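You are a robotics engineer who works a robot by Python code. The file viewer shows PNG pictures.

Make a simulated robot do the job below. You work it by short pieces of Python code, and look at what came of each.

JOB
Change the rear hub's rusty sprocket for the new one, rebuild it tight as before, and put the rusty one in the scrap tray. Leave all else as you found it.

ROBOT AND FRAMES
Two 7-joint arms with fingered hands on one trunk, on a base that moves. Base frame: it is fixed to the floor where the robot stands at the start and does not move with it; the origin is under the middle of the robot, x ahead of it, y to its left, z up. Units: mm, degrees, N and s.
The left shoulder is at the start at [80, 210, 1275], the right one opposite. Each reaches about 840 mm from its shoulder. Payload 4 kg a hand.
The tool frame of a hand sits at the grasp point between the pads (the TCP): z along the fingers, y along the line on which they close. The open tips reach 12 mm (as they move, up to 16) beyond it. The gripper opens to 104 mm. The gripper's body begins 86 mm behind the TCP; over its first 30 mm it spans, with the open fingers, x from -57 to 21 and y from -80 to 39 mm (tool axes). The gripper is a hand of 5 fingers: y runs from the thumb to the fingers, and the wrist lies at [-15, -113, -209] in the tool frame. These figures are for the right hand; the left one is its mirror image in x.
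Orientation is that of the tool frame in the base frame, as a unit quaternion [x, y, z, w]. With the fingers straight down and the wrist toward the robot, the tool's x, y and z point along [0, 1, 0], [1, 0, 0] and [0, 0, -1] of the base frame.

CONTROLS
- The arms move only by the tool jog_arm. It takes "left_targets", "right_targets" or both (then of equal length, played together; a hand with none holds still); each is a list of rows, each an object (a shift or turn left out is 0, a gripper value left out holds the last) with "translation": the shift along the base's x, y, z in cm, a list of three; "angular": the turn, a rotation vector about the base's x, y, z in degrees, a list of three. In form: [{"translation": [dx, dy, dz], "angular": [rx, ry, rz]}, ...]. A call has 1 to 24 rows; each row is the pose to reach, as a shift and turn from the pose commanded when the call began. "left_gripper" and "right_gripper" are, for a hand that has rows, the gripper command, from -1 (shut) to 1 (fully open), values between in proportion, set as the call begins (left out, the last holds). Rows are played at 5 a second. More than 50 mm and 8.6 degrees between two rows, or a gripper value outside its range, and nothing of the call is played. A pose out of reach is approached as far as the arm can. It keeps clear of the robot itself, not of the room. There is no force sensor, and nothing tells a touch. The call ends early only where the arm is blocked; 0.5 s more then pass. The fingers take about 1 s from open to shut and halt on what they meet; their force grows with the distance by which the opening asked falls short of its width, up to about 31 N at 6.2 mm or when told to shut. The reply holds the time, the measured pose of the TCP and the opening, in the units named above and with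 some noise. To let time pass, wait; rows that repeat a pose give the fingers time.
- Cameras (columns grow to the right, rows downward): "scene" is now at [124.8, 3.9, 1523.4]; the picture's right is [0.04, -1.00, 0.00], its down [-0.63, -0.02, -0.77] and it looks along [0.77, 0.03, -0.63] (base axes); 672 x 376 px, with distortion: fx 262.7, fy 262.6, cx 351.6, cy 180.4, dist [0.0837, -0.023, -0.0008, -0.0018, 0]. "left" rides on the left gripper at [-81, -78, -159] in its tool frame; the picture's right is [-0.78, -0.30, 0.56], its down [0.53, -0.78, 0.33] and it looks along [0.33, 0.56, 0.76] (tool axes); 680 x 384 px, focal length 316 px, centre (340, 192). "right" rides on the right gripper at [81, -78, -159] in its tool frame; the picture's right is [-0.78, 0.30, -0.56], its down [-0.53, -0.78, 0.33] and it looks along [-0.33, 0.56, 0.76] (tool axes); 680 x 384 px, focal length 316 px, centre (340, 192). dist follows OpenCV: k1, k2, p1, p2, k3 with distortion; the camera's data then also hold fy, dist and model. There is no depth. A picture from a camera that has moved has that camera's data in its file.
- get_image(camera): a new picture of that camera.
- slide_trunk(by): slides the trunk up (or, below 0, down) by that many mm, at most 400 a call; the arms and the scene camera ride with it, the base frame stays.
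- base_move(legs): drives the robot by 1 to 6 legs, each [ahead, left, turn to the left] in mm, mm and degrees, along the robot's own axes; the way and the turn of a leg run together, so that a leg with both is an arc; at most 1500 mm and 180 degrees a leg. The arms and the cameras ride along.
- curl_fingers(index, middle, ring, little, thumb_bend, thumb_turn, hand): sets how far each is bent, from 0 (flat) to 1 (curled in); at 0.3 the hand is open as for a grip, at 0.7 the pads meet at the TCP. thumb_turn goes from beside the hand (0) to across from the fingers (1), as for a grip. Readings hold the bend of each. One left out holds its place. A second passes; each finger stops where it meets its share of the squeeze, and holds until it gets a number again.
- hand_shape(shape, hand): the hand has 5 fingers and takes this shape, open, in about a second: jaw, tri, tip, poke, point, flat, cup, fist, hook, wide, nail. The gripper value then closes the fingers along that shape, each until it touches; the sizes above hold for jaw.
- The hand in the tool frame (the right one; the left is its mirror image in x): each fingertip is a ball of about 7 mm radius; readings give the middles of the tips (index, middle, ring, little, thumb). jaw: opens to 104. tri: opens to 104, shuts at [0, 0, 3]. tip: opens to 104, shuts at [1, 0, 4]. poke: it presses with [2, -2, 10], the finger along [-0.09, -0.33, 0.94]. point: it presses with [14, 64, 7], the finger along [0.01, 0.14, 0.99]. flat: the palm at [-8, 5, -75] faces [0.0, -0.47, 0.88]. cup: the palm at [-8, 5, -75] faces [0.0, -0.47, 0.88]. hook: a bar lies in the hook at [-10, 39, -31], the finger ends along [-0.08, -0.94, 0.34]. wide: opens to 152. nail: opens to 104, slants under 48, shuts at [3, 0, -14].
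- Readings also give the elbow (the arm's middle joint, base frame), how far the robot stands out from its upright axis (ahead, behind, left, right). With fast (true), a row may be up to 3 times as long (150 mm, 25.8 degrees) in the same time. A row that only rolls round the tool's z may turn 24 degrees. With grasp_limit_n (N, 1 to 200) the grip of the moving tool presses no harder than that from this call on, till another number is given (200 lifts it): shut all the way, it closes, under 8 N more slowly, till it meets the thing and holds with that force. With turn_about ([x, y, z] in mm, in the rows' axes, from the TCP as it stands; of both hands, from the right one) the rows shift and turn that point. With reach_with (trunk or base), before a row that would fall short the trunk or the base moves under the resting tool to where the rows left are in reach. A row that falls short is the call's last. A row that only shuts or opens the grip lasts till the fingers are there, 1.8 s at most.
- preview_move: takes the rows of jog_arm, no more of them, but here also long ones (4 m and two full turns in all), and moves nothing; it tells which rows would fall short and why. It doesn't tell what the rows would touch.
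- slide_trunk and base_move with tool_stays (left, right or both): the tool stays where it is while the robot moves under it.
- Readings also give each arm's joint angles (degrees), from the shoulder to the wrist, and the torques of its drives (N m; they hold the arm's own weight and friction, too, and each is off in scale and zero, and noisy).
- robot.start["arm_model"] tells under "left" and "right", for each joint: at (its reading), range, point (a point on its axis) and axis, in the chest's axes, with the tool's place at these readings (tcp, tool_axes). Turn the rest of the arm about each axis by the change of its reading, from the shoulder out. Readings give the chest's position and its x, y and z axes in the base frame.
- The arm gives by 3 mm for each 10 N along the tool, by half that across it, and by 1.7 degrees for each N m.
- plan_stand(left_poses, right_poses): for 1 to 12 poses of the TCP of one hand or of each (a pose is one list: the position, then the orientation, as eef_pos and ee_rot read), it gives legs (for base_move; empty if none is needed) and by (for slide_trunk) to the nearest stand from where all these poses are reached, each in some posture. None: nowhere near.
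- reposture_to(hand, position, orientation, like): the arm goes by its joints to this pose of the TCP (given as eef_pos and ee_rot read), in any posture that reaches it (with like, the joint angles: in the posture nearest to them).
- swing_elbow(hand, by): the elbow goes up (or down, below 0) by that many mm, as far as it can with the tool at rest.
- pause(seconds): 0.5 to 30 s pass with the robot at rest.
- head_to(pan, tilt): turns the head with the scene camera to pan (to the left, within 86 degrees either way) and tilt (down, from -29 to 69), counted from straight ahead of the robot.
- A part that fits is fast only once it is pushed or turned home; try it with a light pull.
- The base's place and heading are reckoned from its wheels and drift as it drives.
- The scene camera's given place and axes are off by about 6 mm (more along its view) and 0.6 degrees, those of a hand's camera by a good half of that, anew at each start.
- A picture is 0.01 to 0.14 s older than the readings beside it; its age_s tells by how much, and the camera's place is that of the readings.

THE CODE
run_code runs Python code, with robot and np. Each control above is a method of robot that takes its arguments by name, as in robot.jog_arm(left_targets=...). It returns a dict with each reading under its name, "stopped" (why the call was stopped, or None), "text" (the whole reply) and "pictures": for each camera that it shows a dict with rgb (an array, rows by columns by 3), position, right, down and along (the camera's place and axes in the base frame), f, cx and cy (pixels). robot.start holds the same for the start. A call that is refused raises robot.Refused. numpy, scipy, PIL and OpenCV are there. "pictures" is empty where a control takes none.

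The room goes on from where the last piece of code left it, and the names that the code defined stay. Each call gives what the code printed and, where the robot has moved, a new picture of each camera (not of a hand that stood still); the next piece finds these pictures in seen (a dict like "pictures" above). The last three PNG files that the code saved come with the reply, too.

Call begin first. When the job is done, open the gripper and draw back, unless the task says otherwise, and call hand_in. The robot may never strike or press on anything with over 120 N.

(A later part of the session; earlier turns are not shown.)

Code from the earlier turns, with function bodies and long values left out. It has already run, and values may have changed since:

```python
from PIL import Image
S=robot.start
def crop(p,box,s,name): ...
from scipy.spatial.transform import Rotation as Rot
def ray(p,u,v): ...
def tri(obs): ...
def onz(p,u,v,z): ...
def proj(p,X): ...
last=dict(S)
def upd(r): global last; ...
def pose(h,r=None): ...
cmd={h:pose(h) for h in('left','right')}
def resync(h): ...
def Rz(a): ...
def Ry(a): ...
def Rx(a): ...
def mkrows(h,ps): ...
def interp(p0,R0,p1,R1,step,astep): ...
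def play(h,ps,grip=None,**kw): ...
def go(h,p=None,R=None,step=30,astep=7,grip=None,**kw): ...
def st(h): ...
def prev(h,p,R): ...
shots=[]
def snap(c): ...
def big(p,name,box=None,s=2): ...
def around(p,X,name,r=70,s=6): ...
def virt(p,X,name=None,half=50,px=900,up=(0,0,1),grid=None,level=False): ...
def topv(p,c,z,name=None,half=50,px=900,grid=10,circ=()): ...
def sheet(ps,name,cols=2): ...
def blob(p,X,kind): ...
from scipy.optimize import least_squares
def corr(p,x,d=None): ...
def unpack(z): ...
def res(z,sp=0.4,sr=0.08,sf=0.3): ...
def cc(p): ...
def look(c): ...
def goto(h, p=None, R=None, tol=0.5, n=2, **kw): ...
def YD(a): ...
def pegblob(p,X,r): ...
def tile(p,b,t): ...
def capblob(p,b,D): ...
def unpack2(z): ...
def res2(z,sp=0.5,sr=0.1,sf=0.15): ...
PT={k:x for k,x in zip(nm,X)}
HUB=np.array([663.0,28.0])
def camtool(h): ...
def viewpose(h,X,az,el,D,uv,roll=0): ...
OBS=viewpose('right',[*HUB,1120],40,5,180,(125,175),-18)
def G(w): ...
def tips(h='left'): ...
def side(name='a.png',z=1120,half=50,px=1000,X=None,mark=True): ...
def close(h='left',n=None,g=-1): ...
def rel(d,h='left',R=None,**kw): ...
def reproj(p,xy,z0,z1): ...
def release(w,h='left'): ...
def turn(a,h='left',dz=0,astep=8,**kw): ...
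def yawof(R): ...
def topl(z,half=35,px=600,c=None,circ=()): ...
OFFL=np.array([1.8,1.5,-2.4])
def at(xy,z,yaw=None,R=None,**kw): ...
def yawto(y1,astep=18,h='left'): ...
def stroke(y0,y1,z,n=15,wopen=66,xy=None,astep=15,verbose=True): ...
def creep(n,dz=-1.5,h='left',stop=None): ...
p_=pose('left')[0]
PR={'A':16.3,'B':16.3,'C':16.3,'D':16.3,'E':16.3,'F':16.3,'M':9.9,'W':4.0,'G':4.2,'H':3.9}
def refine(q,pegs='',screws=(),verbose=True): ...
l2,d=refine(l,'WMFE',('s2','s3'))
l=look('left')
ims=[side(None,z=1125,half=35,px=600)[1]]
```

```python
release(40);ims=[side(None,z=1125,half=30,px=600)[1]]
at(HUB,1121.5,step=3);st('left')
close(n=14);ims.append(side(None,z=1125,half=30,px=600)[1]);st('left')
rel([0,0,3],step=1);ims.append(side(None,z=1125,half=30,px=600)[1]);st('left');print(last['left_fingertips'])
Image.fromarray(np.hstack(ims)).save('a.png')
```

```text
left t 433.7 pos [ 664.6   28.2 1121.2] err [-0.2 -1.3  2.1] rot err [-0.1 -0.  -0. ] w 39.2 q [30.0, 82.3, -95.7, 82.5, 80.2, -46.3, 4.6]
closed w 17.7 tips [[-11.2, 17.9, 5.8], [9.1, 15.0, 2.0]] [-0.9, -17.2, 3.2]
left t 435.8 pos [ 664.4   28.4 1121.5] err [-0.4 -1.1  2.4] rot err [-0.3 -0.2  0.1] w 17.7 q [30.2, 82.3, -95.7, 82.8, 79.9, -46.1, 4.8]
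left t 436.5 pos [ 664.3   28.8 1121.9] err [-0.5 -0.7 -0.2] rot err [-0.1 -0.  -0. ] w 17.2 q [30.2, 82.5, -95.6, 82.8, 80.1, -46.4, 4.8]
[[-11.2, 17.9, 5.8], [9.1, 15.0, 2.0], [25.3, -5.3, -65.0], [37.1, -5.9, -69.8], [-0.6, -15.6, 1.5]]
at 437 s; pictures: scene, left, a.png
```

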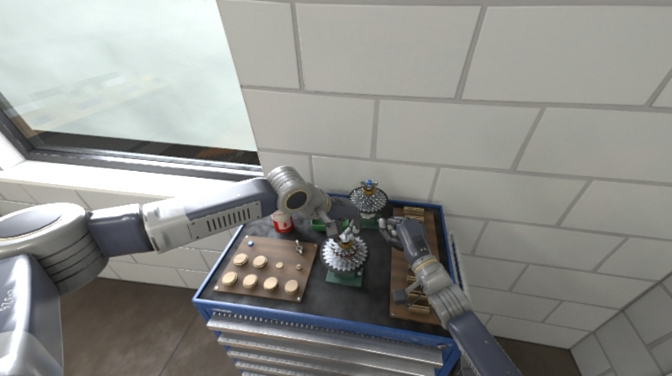

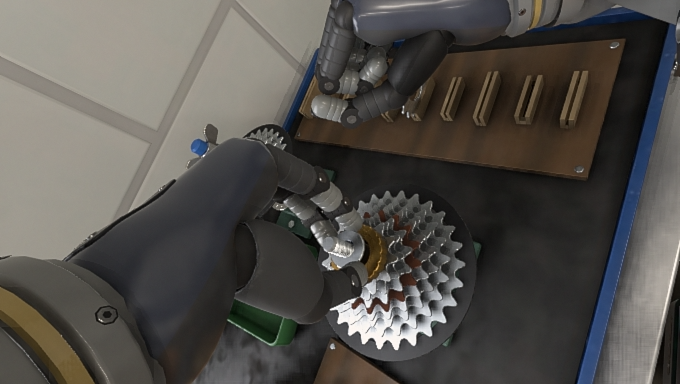

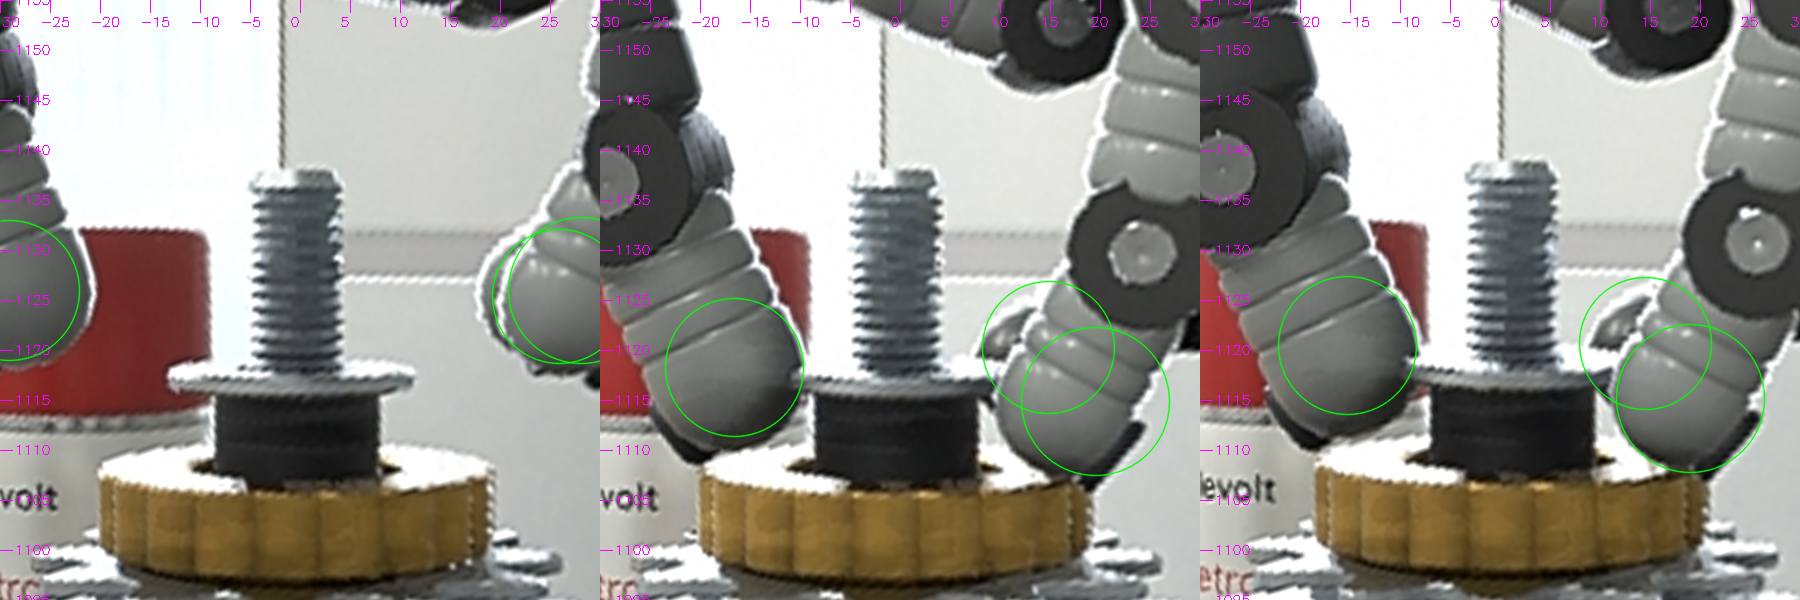

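```python
rel([0,0,-2]);release(36)
at(HUB+[-0.5,0],1126,step=3);at(HUB+[-0.5,0],1123.2,step=3);st('left')
close(n=14);ims=[side(None,z=1125,half=30,px=600)[1]];st('left');print(last['left_joint torques'])
for i in range(2):
    rel([0,0,2],step=1);ims.append(side(None,z=1125,half=30,px=600)[1]);st('left');print(last['left_fingertips'],last['left_joint torques'])
Image.fromarray(np.hstack(ims)).save('a.png')
```

```text
left t 440.5 pos [ 663.7   28.6 1122.6] err [-0.6 -0.9  1.8] rot err [ 0.  0. -0.] w 36.1 q [30.2, 82.4, -95.3, 82.8, 80.1, -46.7, 4.6]
closed w 15.5 tips [[-8.7, 13.0, 4.3], [8.5, 13.8, 2.8]] [0.1, -11.4, 1.5]
left t 442.7 pos [ 662.8   26.4 1126.6] err [-1.5 -3.1  5.8] rot err [-0.1 -0.1 -0. ] w 15.5 q [30.0, 82.6, -95.1, 82.7, 80.4, -46.8, 4.6]
[0.8, 9.88, 3.24, 1.14, -0.3, -0.2, 0.21]
left t 443.3 pos [ 662.8   26.5 1126.7] err [-1.5 -3.   3.9] rot err [-0.1 -0.1 -0. ] w 14.7 q [30.1, 82.7, -95.0, 82.8, 80.4, -46.9, 4.6]
[[-8.7, 13.0, 4.3], [8.5, 13.8, 2.8], [25.2, -4.2, -65.1], [37.3, -5.3, -69.8], [0.1, -11.4, 1.5]] [0.51, 11.53, 4.06, 1.89, -0.28, -0.02, 0.23]
left t 443.9 pos [ 663.2   27.7 1126.8] err [-1.1 -1.8  2. ] rot err [ 0.  0. -0.] w 14.6 q [30.1, 82.7, -94.9, 82.9, 80.4, -47.1, 4.7]
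[[-8.7, 13.0, 4.3], [8.5, 13.8, 2.8], [25.2, -4.2, -65.1], [37.3, -5.3, -69.8], [0.1, -11.4, 1.5]] [1.36, 12.15, 5.13, 2.23, -0.24, 0.15, 0.23]
at 444 s; pictures: scene, left, a.png
```

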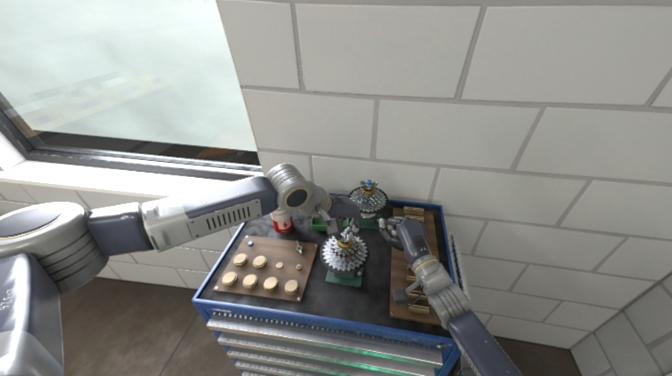

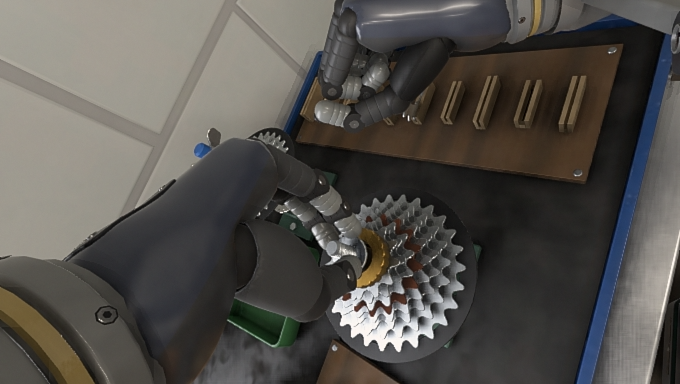

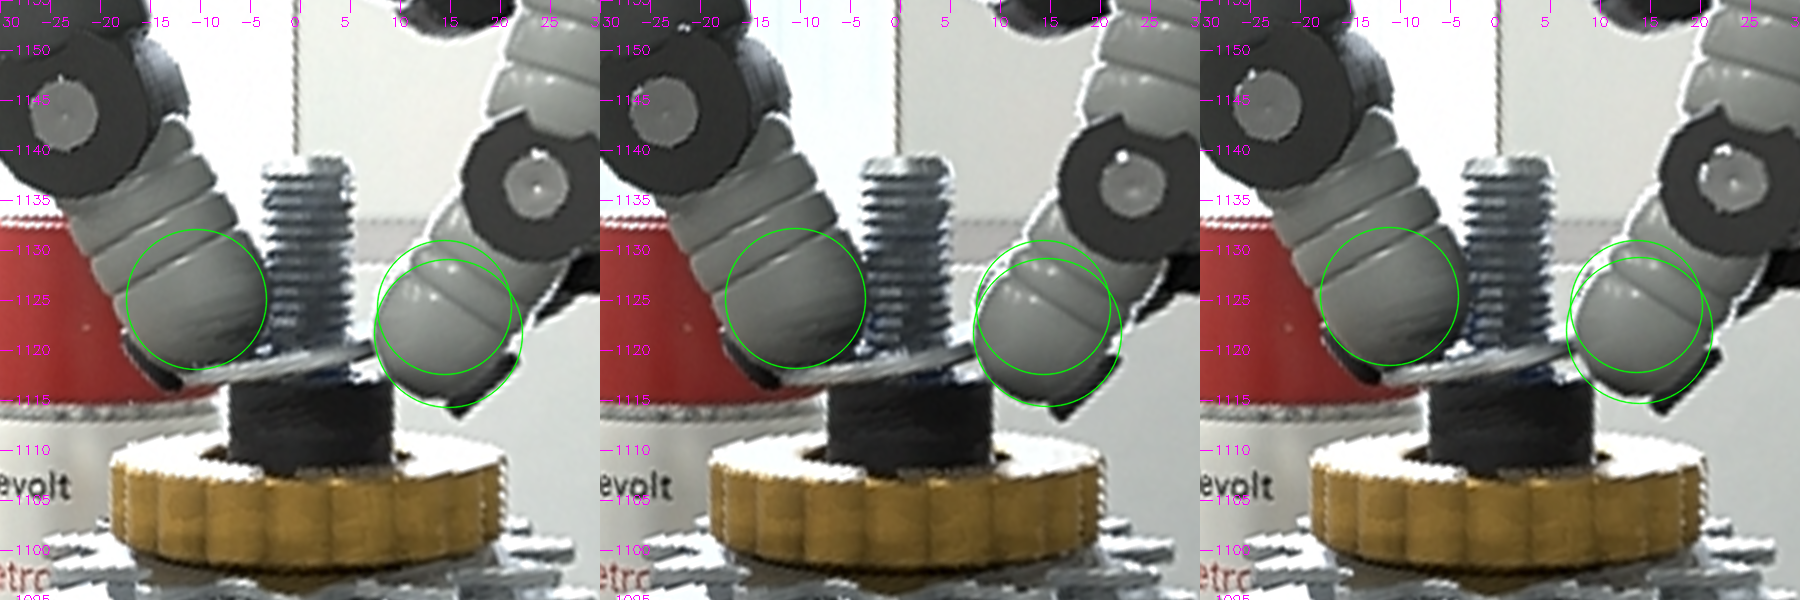

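```python
release(45);rel([0,0,35],step=10)
FREE=HUB+np.array([35,-42])*0+np.array([0,0])
go('right',cmd['right'][0]+[0,0,60])
at(HUB,1172)
upd(robot.hand_shape(shape='nail',hand='left'))
ims=[]
for w in (75,62,52,42,24):
    release(w);print(w,last['left_width'],last['left_fingertips'],last['left_bend']);ims.append(side(None,z=1195,half=55,px=600)[1])
upd(robot.hand_shape(shape='tri',hand='left'));release(55);ims.append(side(None,z=1195,half=55,px=600)[1])
Image.fromarray(np.vstack([np.hstack(ims[:3]),np.hstack(ims[3:])])).save('a.png')
```

```text
75 74.7 [[0.2, 44.7, 4.4], [8.9, -4.5, -46.7], [25.1, -7.0, -54.9], [35.6, -7.3, -61.3], [-0.2, -44.7, 2.0]] [0.4, 0.93, 0.95, 0.96, 0.42, 1.0]
62 61.6 [[0.0, 37.9, -3.0], [8.9, -4.5, -46.7], [25.1, -7.0, -54.9], [36.3, -8.5, -61.9], [-0.6, -38.2, -4.5]] [0.49, 0.93, 0.95, 0.96, 0.38, 1.0]
52 52.3 [[0.4, 32.7, -11.0], [8.9, -4.5, -46.7], [24.9, -7.0, -55.6], [37.1, -7.1, -61.6], [0.1, -33.5, -11.4]] [0.56, 0.93, 0.95, 0.96, 0.38, 1.0]
42 42.6 [[-1.5, 29.3, -14.5], [9.1, -2.8, -46.4], [24.9, -7.0, -55.6], [37.1, -7.1, -61.6], [-0.4, -27.9, -14.4]] [0.63, 0.93, 0.95, 0.96, 0.42, 1.0]
24 23.8 [[-2.0, 18.5, -14.2], [8.9, -4.1, -46.9], [25.2, -7.0, -55.5], [37.1, -7.7, -61.0], [-2.4, -19.7, -15.1]] [0.71, 0.93, 0.95, 0.96, 0.5, 1.0]
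at 462 s; pictures: scene, right, left, a.png
```

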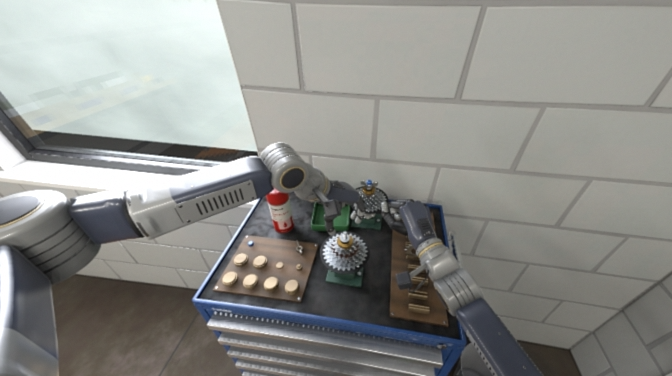

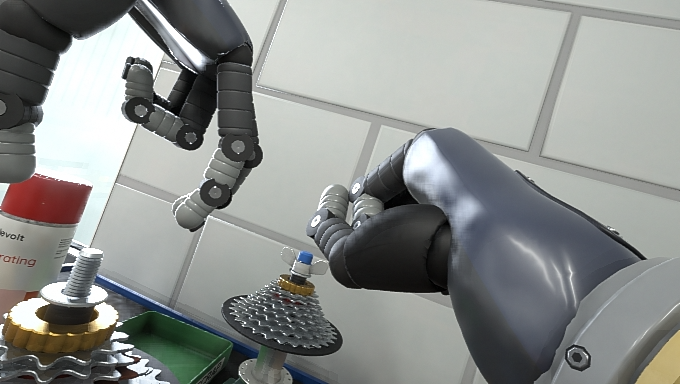

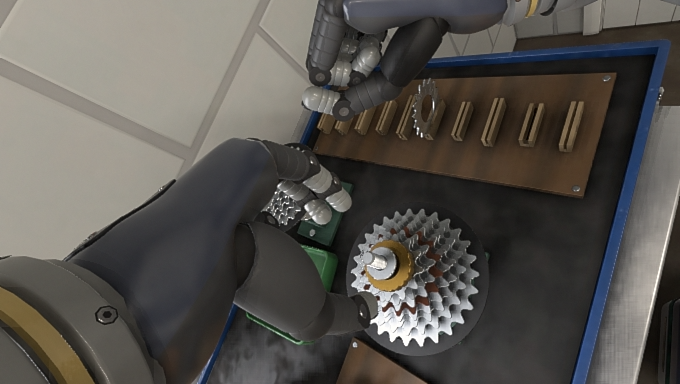

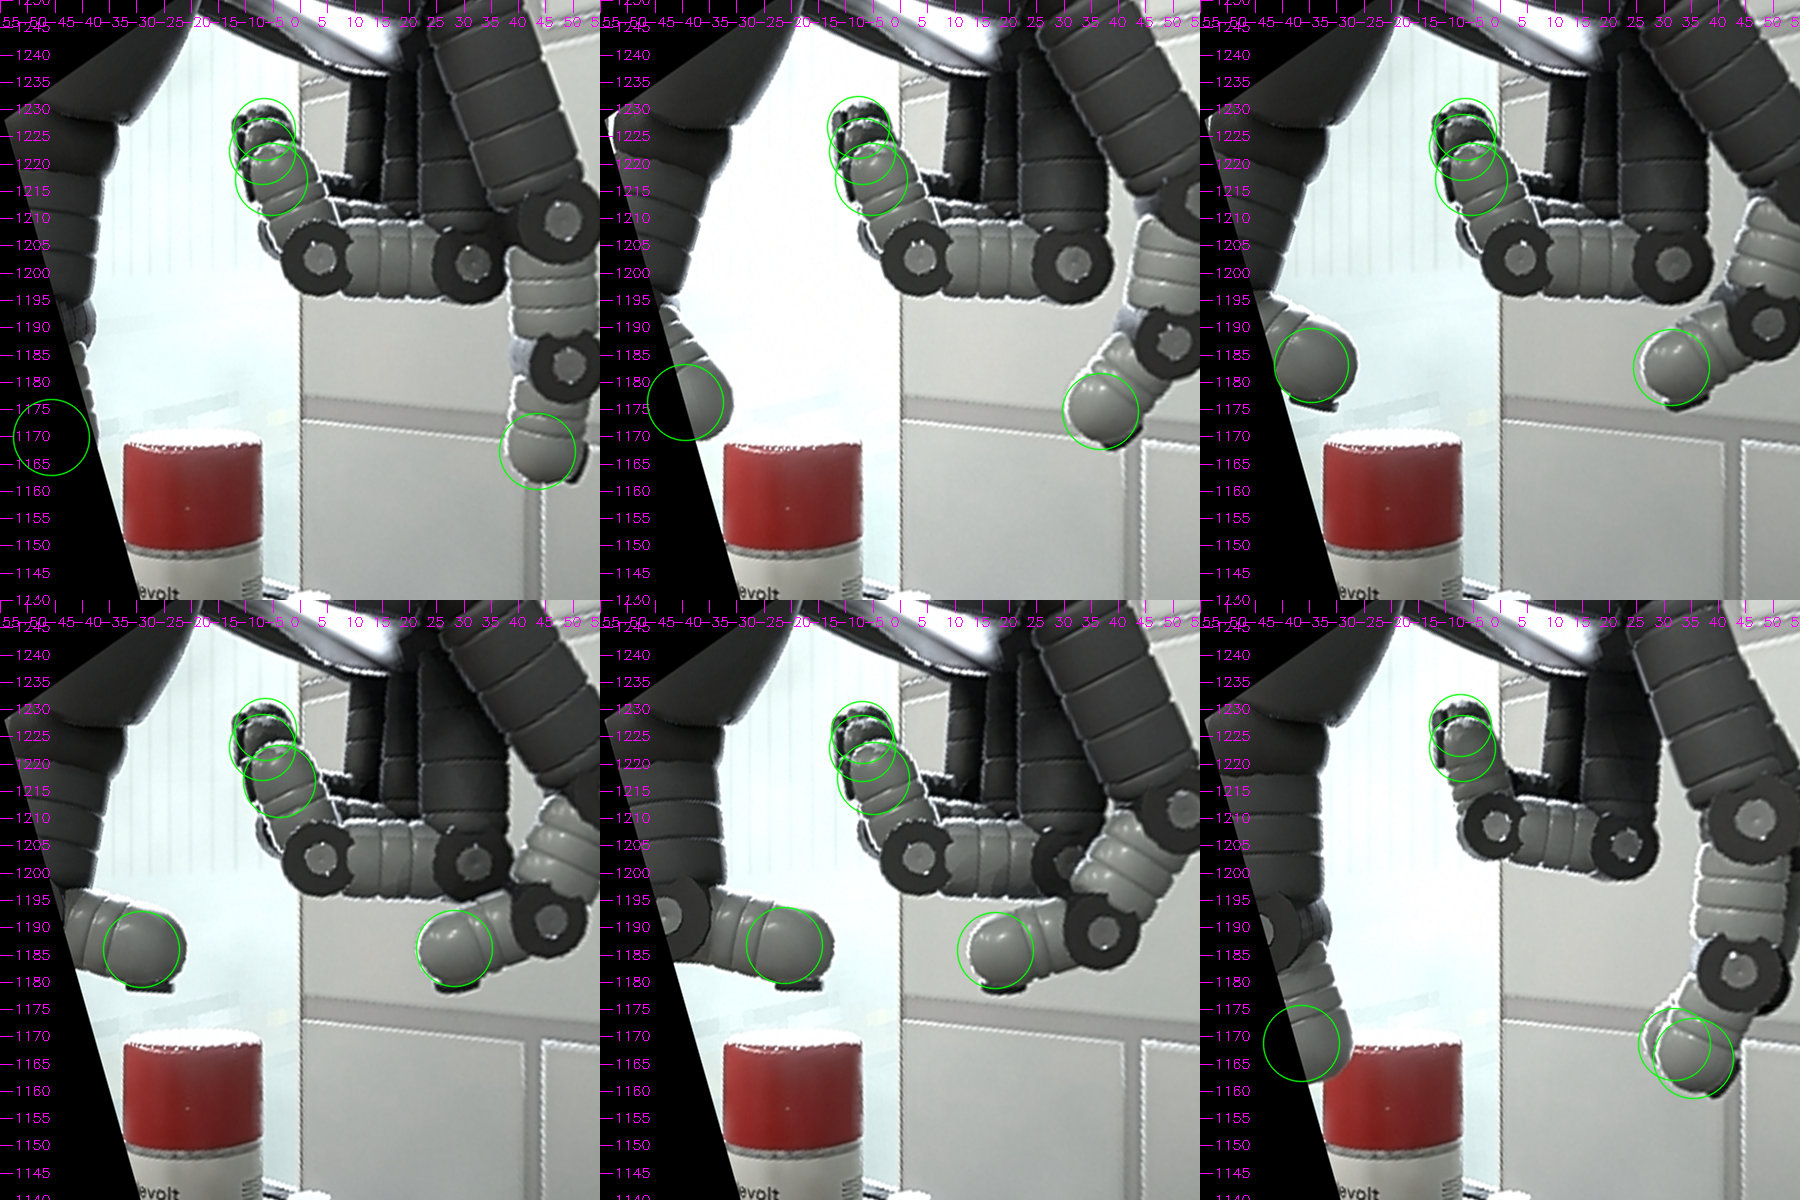

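```python
goto('right',OBS[0],OBS[1])
RW=YD(-50)*Rx(-4)
go('left',None,RW,grip=G(34));at(HUB,1135,step=10);at(HUB,1122.4,step=4);st('left');print(tips().round(1)[[0,1,4]])
close(n=8);ims=[side(None,z=1125,half=30,px=600)[1]];st('left');print(last['left_joint torques'])
for i in range(2):
    rel([0,0,2.5],step=1);ims.append(side(None,z=1125,half=30,px=600)[1]);st('left');print(last['left_fingertips'],last['left_joint torques'])
Image.fromarray(np.hstack(ims)).save('a.png')
```

```text
left t 467.1 pos [ 662.7   27.9 1121.4] err [-2.1 -1.6  1.4] rot err [ 0.2 -0.2  0. ] w 33.9 q [32.8, 78.8, -93.8, 85.2, 75.8, -44.4, 4.6]
[[ 673.     4.7 1119.4]
 [ 685.4   15.2 1118.7]
 [ 647.    47.1 1116.1]]
closed w 17.4 tips [[-8.1, 16.2, 4.2], [8.6, 15.6, 4.0]] [0.1, -17.7, 2.5]
left t 469.1 pos [ 662.5   28.4 1121.7] err [-2.3 -1.1  1.7] rot err [ 0.2 -0.2  0. ] w 17.4 q [32.8, 78.8, -93.7, 85.2, 75.8, -44.5, 4.6]
[0.21, 11.17, 5.95, 2.06, -0.21, 1.14, 0.26]
left t 470.1 pos [ 663.4   28.7 1123.6] err [-1.4 -0.8  1.1] rot err [ 0.1 -0.1  0. ] w 17.3 q [32.8, 79.0, -93.4, 85.2, 76.2, -44.8, 4.4]
[[-8.1, 16.2, 4.2], [8.2, 15.4, 3.9], [25.1, -4.3, -66.0], [36.4, -5.5, -70.4], [-1.5, -18.1, 2.8]] [0.14, 11.58, 5.98, 2.08, -0.22, 0.89, 0.24]
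left t 470.8 pos [ 662.3   27.7 1126.7] err [-2.5 -1.8  1.7] rot err [ 0.1 -0.1  0. ] w 17.1 q [32.9, 79.3, -93.2, 85.3, 76.4, -45.0, 4.4]
[[-8.1, 16.2, 4.2], [8.2, 15.4, 3.9], [25.1, -4.3, -66.0], [36.4, -5.5, -70.4], [-1.5, -18.1, 2.8]] [0.35, 12.05, 5.88, 2.78, -0.2, 0.89, 0.25]
at 471 s; pictures: scene, right, left, a.png
```

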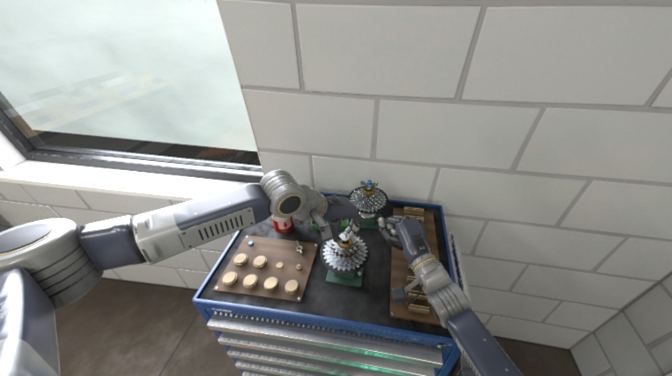

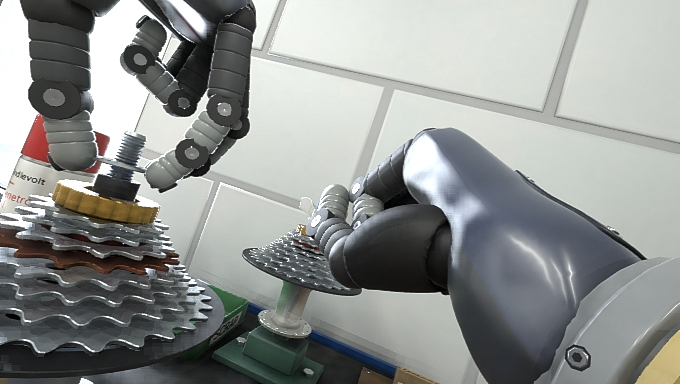

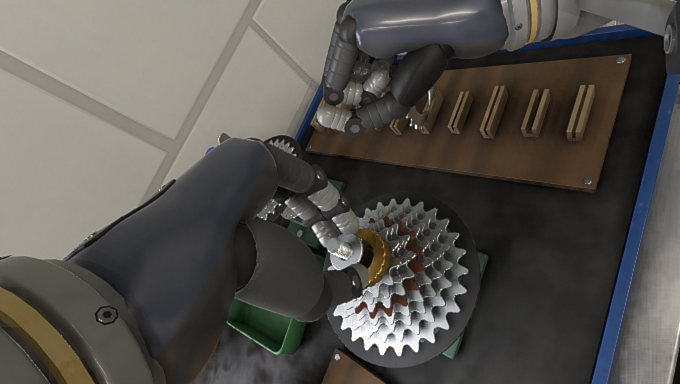

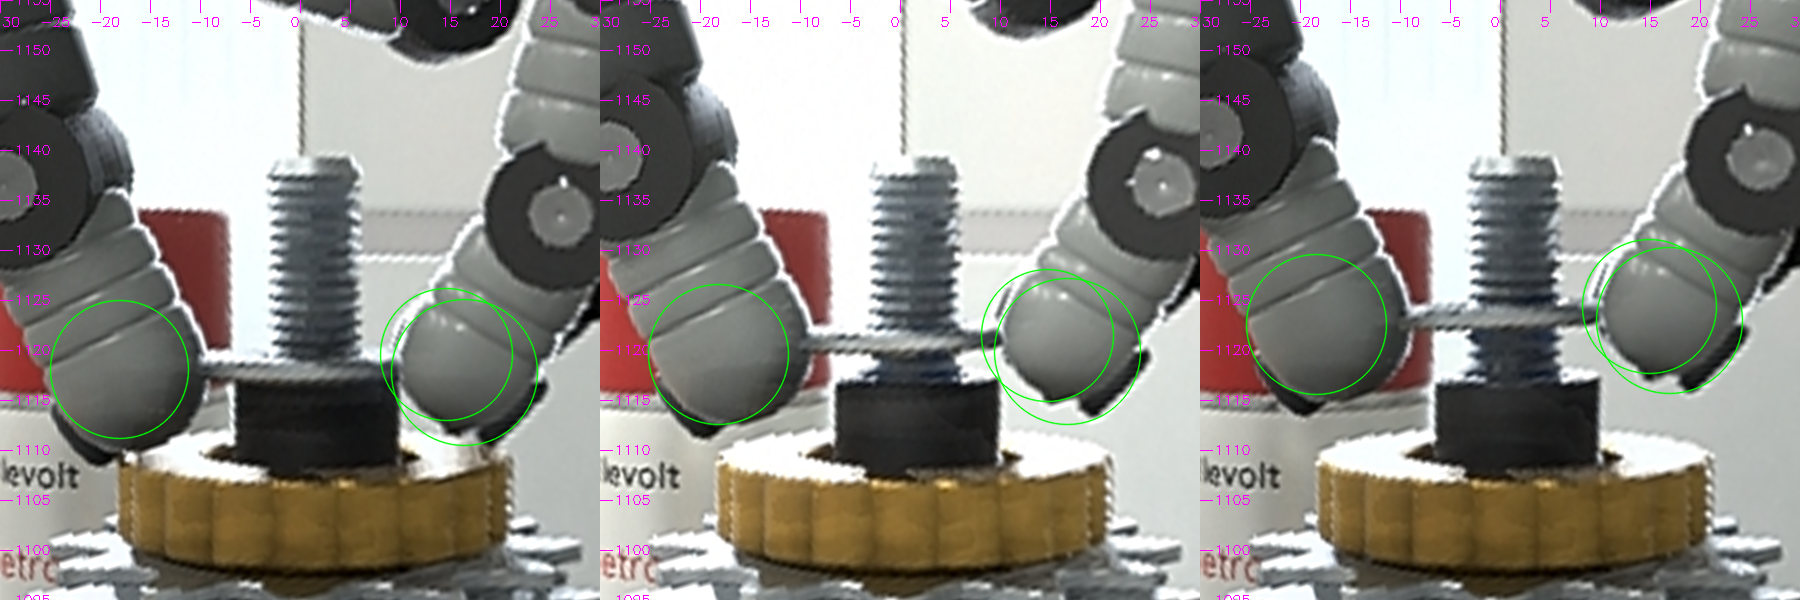

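```python
rel([0,0,20],step=1.5);st('left')
b=side(None,z=1140,half=30,px=600)[1]
l=look('left');p_=pose('left')[0];a=topv(l,p_[:2],p_[2]-3,half=30,px=600,grid=10,circ=(5.2,12.2))
Image.fromarray(np.hstack([a,b])).save('a.png');print(last['left_fingertips'])
```

```text
left t 474.1 pos [ 661.    27.8 1147.8] err [-3.8 -1.7  2.8] rot err [ 0.2 -0.2  0. ] w 17.7 q [33.1, 81.0, -91.2, 86.4, 77.6, -47.2, 4.9]
[[-8.6, 15.4, 4.4], [9.5, 15.0, 4.5], [25.1, -4.3, -66.0], [36.4, -5.5, -70.4], [-0.5, -17.0, 3.5]]
at 474 s; pictures: scene, left, a.png
```

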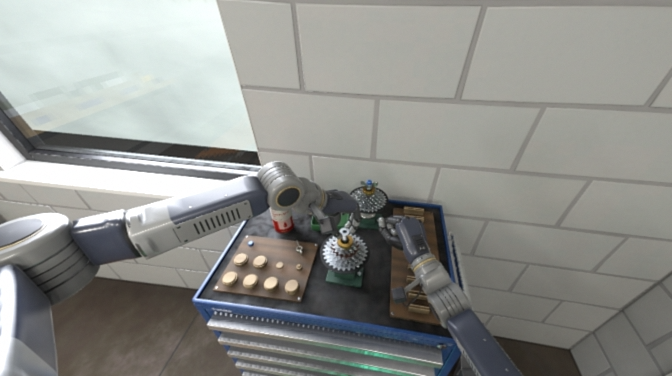

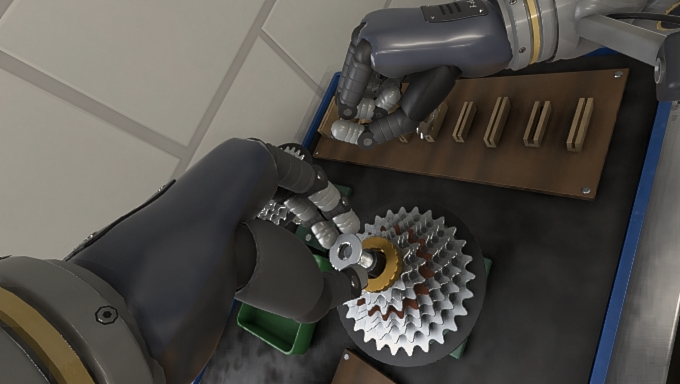

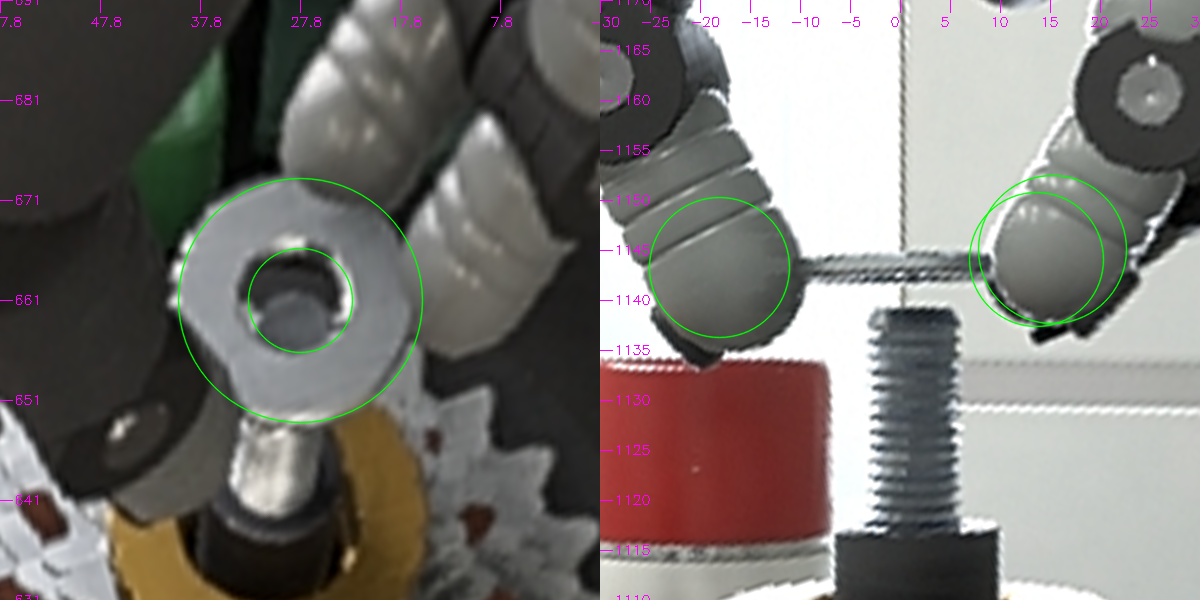

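```python
rel([0,0,35],step=12);at([672,150],1180,step=20);at(PT['W'],1060,step=20);at(PT['W'][:2]+[0,0],1003,step=12);st('left')
l=look('left');l2,d=refine(l,'MFE',('s2','s3'));p_=pose('left')[0]
a=topv(l,PT['W'][:2],981.2,half=25,px=600,grid=5,circ=(4,));b=topv(l,PT['W'][:2],p_[2]-3.7,half=25,px=600,grid=5,circ=(5.2,12.2))
Image.fromarray(np.hstack([a,b])).save('a.png')
```

```text
left t 480.7 pos [ 670.3  161.6 1003.9] err [-1.6 -1.7  3.3] rot err [ 0.1 -0.1  0. ] w 17.7 q [49.4, 61.8, -95.5, 73.3, 85.7, -40.5, -33.8]
refine ['M', 'F', 's2'] [-0.87 -0.28 -0.01 -0.02  0.12 -0.02] rms 0.44
at 481 s; pictures: scene, left, a.png
```

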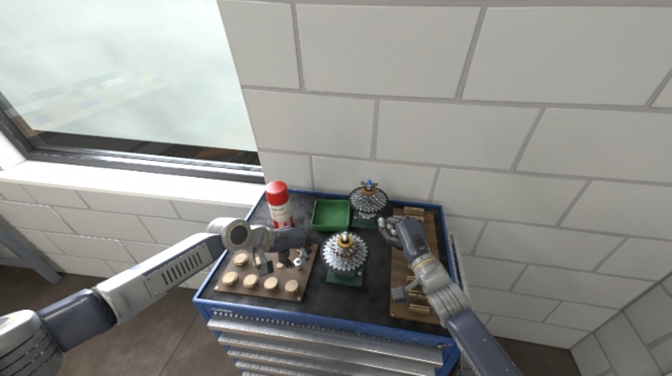

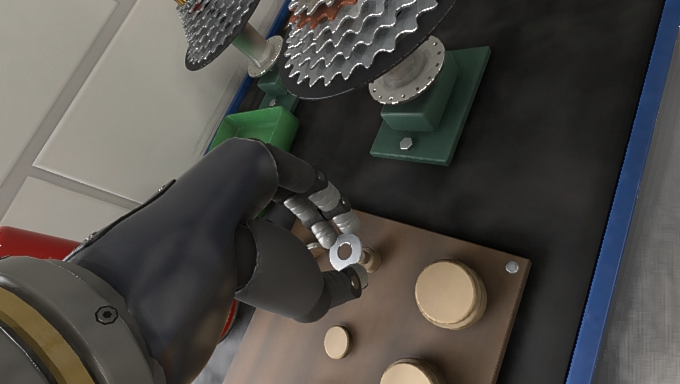

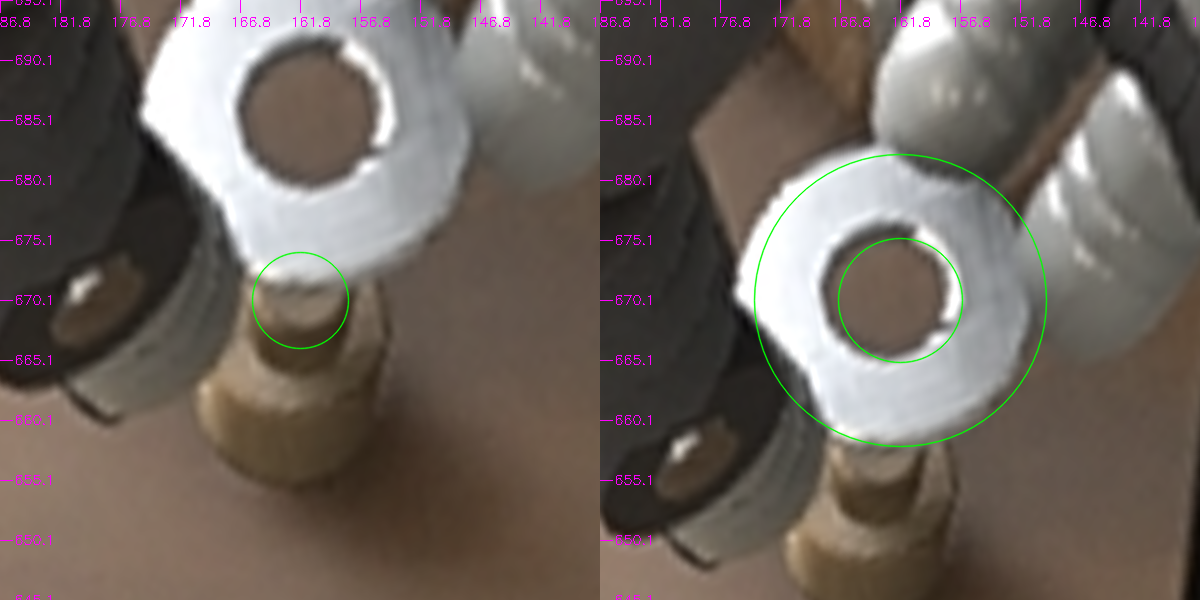

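```python
rel([0.8,-0.8,-15.5],step=5);st('left')
l=look('left');p_=pose('left')[0];a=topv(l,PT['W'][:2],982,half=20,px=600,grid=5,circ=(4,))
creep(4)
l=look('left');p_=pose('left')[0];b=topv(l,PT['W'][:2],980,half=20,px=600,grid=5,circ=(4,))
Image.fromarray(np.hstack([a,b])).save('a.png')
```

```text
left t 481.8 pos [670.7 160.6 989. ] err [-2.  -1.9  3.9] rot err [ 0.1 -0.1  0. ] w 17.7 q [48.8, 60.6, -96.5, 71.4, 86.4, -38.9, -35.6]
z 987.0 cmd 986.0 err [ 0.1 -1.   1. ] tq [0.56, 11.15, 5.34, 3.67, 0.18, 0.74] w 17.7
z 985.3 cmd 984.5 err [ 1.2 -0.   0.8] tq [0.37, 10.75, 5.27, 3.87, 0.1, 0.85] w 17.7
z 984.4 cmd 983.0 err [ 0.  -0.3  1.4] tq [0.36, 10.5, 5.3, 3.88, 0.18, 0.89] w 17.7
z 983.1 cmd 981.5 err [-0.4 -1.1  1.6] tq [0.54, 10.58, 4.86, 4.22, 0.05, 0.78] w 17.7
at 484 s; pictures: scene, left, a.png
```

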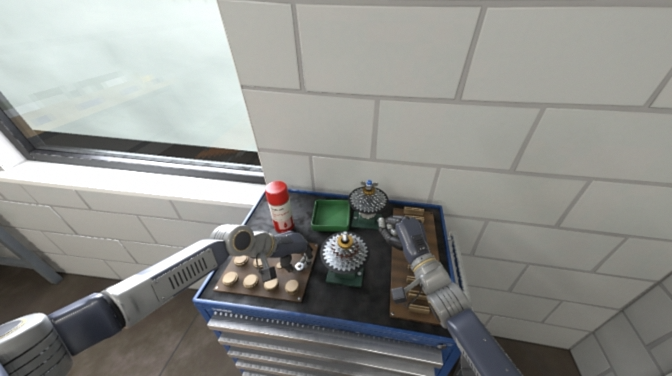

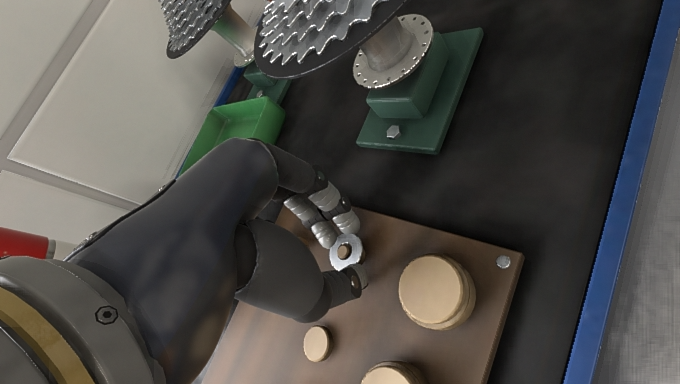

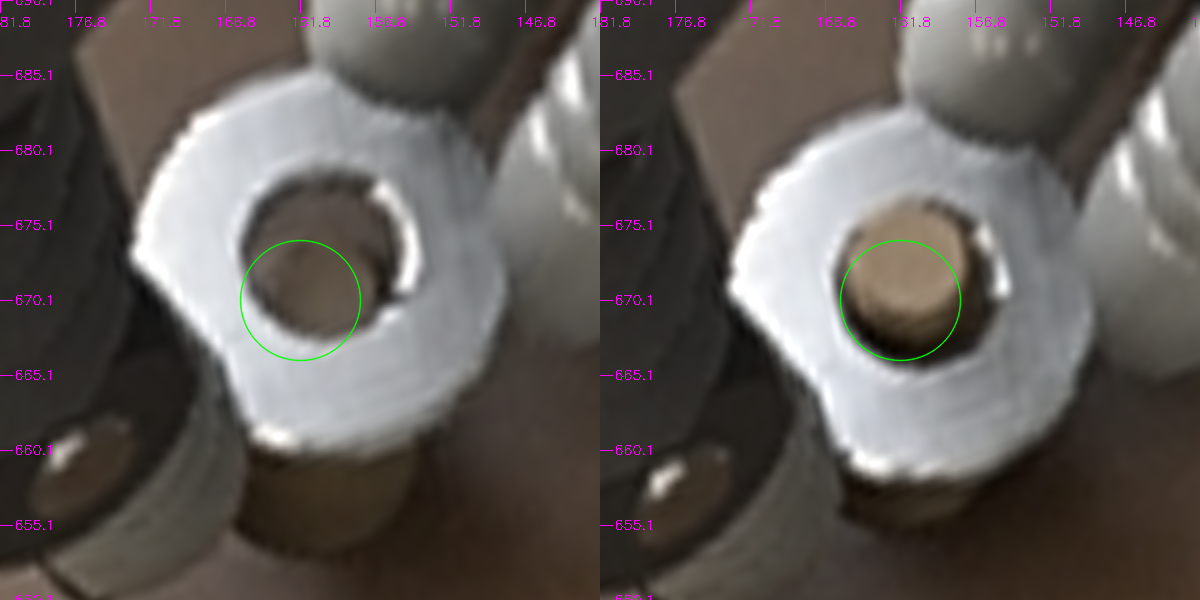

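```python
rel([0,0.3,-1]);release(34);rel([0,0,30],step=8)
l=look('left');virt(l,PT['W'],'a.png',half=40,px=500)
at([672,150],1180);
AM=S['arm_model']
def jac(h,r=None):
    r=r or last;m=AM[h];q=np.array(r[h+'_joint angles'])-np.array(m['at'])
    R=np.eye(3);t=np.zeros(3);ax=[];pt=[]
    for i in range(7):
        a=R@np.array(m['axis'][i]);p=R@np.array(m['point'][i])+t;ax.append(a);pt.append(p)
        Ri=Rot.from_rotvec(a*q[i],degrees=True).as_matrix();R=Ri@R;t=Ri@(t-p)+p
    tcp=R@np.array(m['tcp'])+t
    return np.array([np.r_[np.cross(a,(tcp-p)/1000),a] for a,p in zip(ax,pt)]),tcp
SIG=np.array([.35,.5,.35,.35,.12,.12,.025])
def wrench(h,dt,r=None):
    J,_=jac(h,r);return np.linalg.lstsq(J/SIG[:,None],np.array(dt)/SIG,rcond=None)[0]
print(jac('left')[1]+last['chest position'],pose('left')[0])
def RT(yaw,t=-2): return YD(yaw)*Rx(t)
at(HUB,1180,R=RT(-50),grip=G(56));at(HUB,1125,step=15);at(HUB,1112,step=4);st('left');print(tips().round(1)[[0,1,4]])
ims=[side(None,z=1115,half=40,px=800)[1]]
close(n=20);ims.append(side(None,z=1115,half=40,px=800)[1]);st('left')
Image.fromarray(np.hstack(ims)).save('b.png')
```

```text
[ 668.69  150.72 1184.01] [ 670.4  151.5 1180.3]
left t 493.9 pos [ 662.4   28.1 1113. ] err [-2.4 -1.4  3.4] rot err [0.  0.  0.1] w 55.0 q [31.2, 78.4, -93.9, 83.1, 76.4, -45.8, 3.8]
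[[ 677.7   -5.3 1109.6]
 [ 691.9    6.9 1110. ]
 [ 639.2   56.1 1108.5]]
closed w 30.3 tips [[-8.1, 22.2, 3.7], [9.9, 22.5, 3.8]] [-0.2, -25.3, 2.5]
left t 496.2 pos [ 662.1   27.9 1113.1] err [-2.7 -1.6  3.5] rot err [0.  0.  0.1] w 30.3 q [31.2, 78.4, -93.9, 83.1, 76.4, -45.8, 3.8]
at 496 s; pictures: scene, left, a.png, b.png
```

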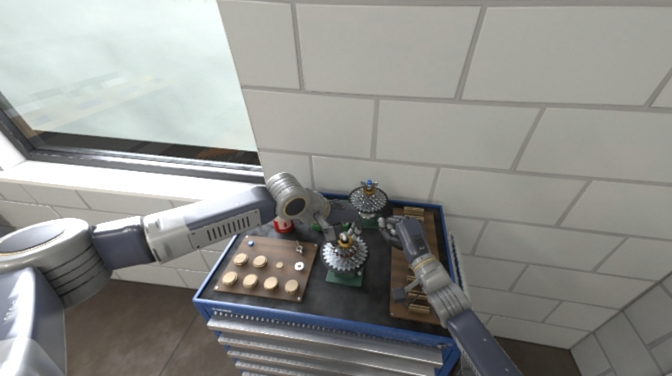

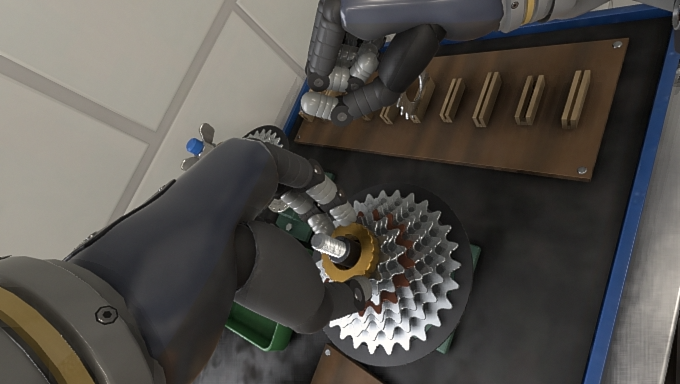

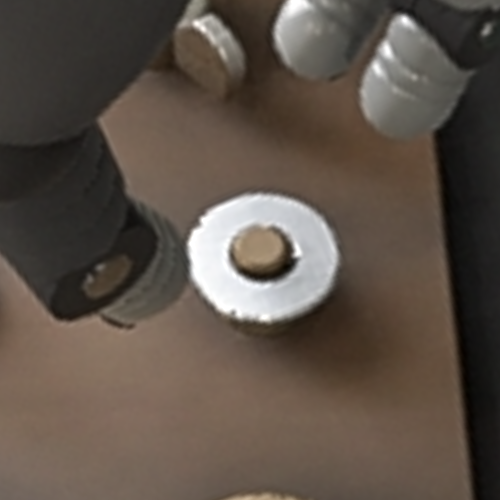

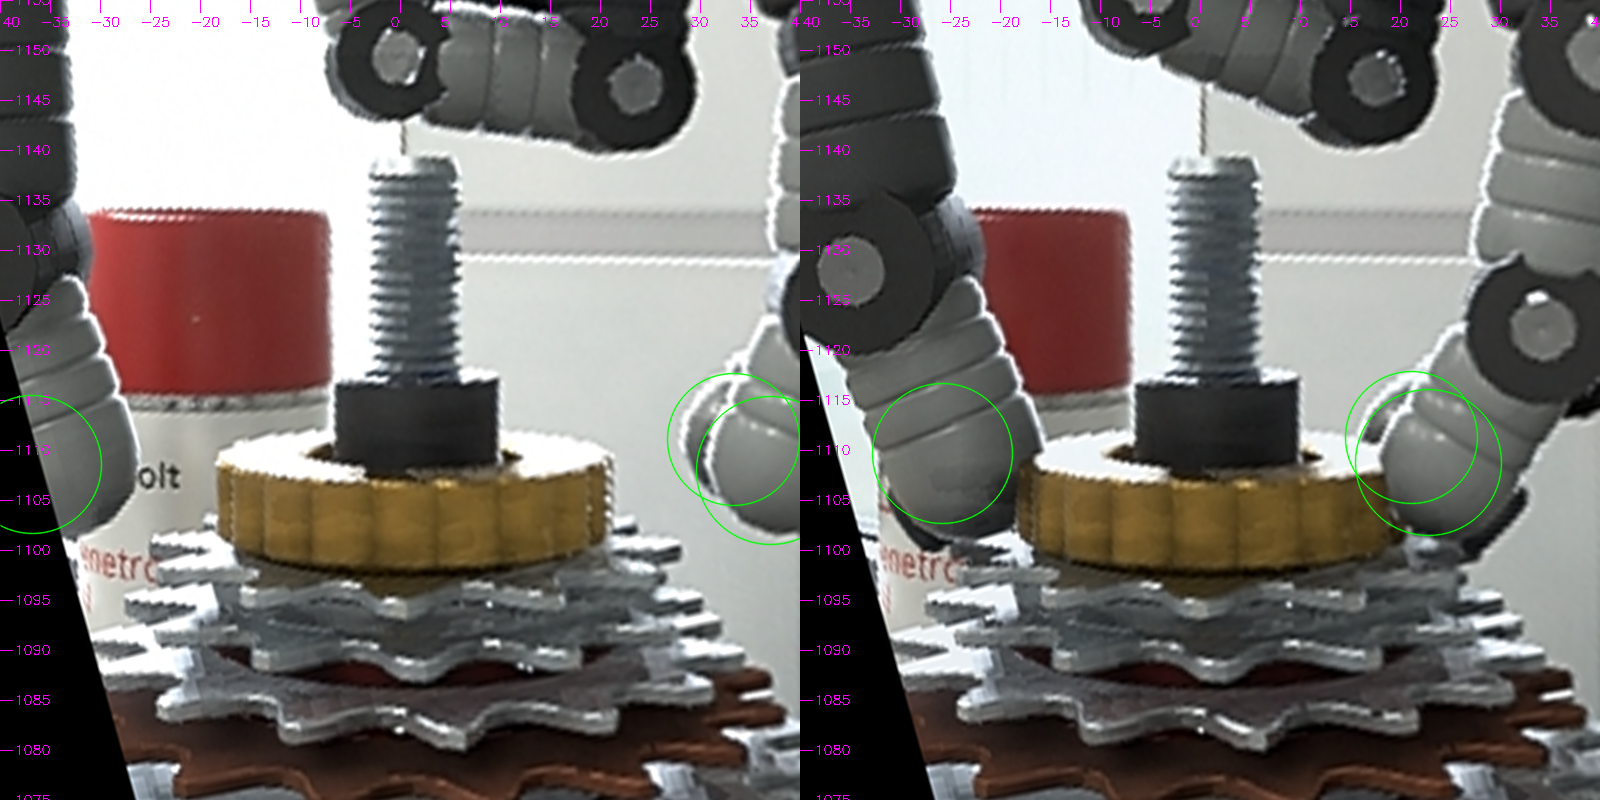

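```python
close(n=26)
LOG=[];ims=[];ims2=[]
def rec(tag=''):
    LOG.append((tag,dict(last)));p,R=pose('left');f=np.array(last['left_fingertips'])[[0,1,4]]
    print(tag,yawof(cmd['left'][1]),'err',(p-cmd['left'][0]+OFFL).round(1),'rerr',(R*cmd['left'][1].inv()).as_rotvec(degrees=True)[2].round(1),'tq',last['left_joint torques'],f.tolist())
rec();ims.append(side(None,z=1108,half=32,px=500,mark=False)[1]);ims2.append(topl(1109.5,px=500))
for i in range(3):
    for j in range(2): turn(5);rec('ccw')
    ims.append(side(None,z=1108,half=32,px=500,mark=False)[1]);ims2.append(topl(1109.5,px=500))
Image.fromarray(np.vstack([np.hstack(ims),np.hstack(ims2)])).save('a.png')
```

```text
closed w 28.6 tips [[-8.6, 21.9, 3.8], [9.9, 22.5, 3.8]] [-0.2, -25.3, 2.5]
 -50.0 err [-0.9  0.   1.1] rerr 0.1 tq [0.68, 12.41, 6.14, 2.15, -0.4, 1.04, 0.23] [[-8.6, 21.9, 3.8], [9.9, 22.5, 3.8], [-0.2, -25.3, 2.5]]
ccw -45.0 err [-0.5 -1.8  0.6] rerr 0.0 tq [0.51, 12.79, 6.48, 1.19, -0.56, 1.0, 0.27] [[-8.9, 21.2, 3.5], [9.9, 22.5, 3.8], [2.1, -24.9, 3.4]]
ccw -40.0 err [ 0.  -2.1  0.4] rerr -0.0 tq [1.34, 12.63, 6.52, 0.83, -0.99, 0.85, 0.22] [[-8.9, 21.2, 3.5], [8.4, 22.1, 4.2], [4.9, -23.1, 3.3]]
ccw -35.0 err [ 0.  -2.1  0.3] rerr -0.5 tq [2.09, 12.63, 6.67, 0.92, -0.83, 0.74, 0.37] [[-10.9, 19.5, 4.5], [8.4, 22.8, 4.1], [5.8, -24.5, 1.6]]
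ccw -30.0 err [1.1 1.1 1.1] rerr -0.2 tq [0.1, 11.49, 5.58, 3.12, -0.21, 0.6, 0.49] [[-9.0, 23.0, 3.7], [8.8, 20.8, 4.4], [-3.4, -23.7, 3.1]]
ccw -25.0 err [ 2.9  2.1 -0.1] rerr 0.1 tq [-1.35, 10.32, 6.03, 4.16, -0.15, 0.86, 0.37] [[-7.9, 22.6, 3.9], [9.0, 19.8, 4.4], [-6.9, -23.9, 2.6]]
ccw -20.0 err [0.8 2.5 0.3] rerr -0.0 tq [-0.71, 10.7, 5.3, 3.75, -0.48, 0.7, 0.35] [[-8.8, 23.3, 4.5], [9.4, 21.0, 3.9], [-3.9, -24.3, 2.8]]
at 502 s; pictures: scene, left, a.png
```

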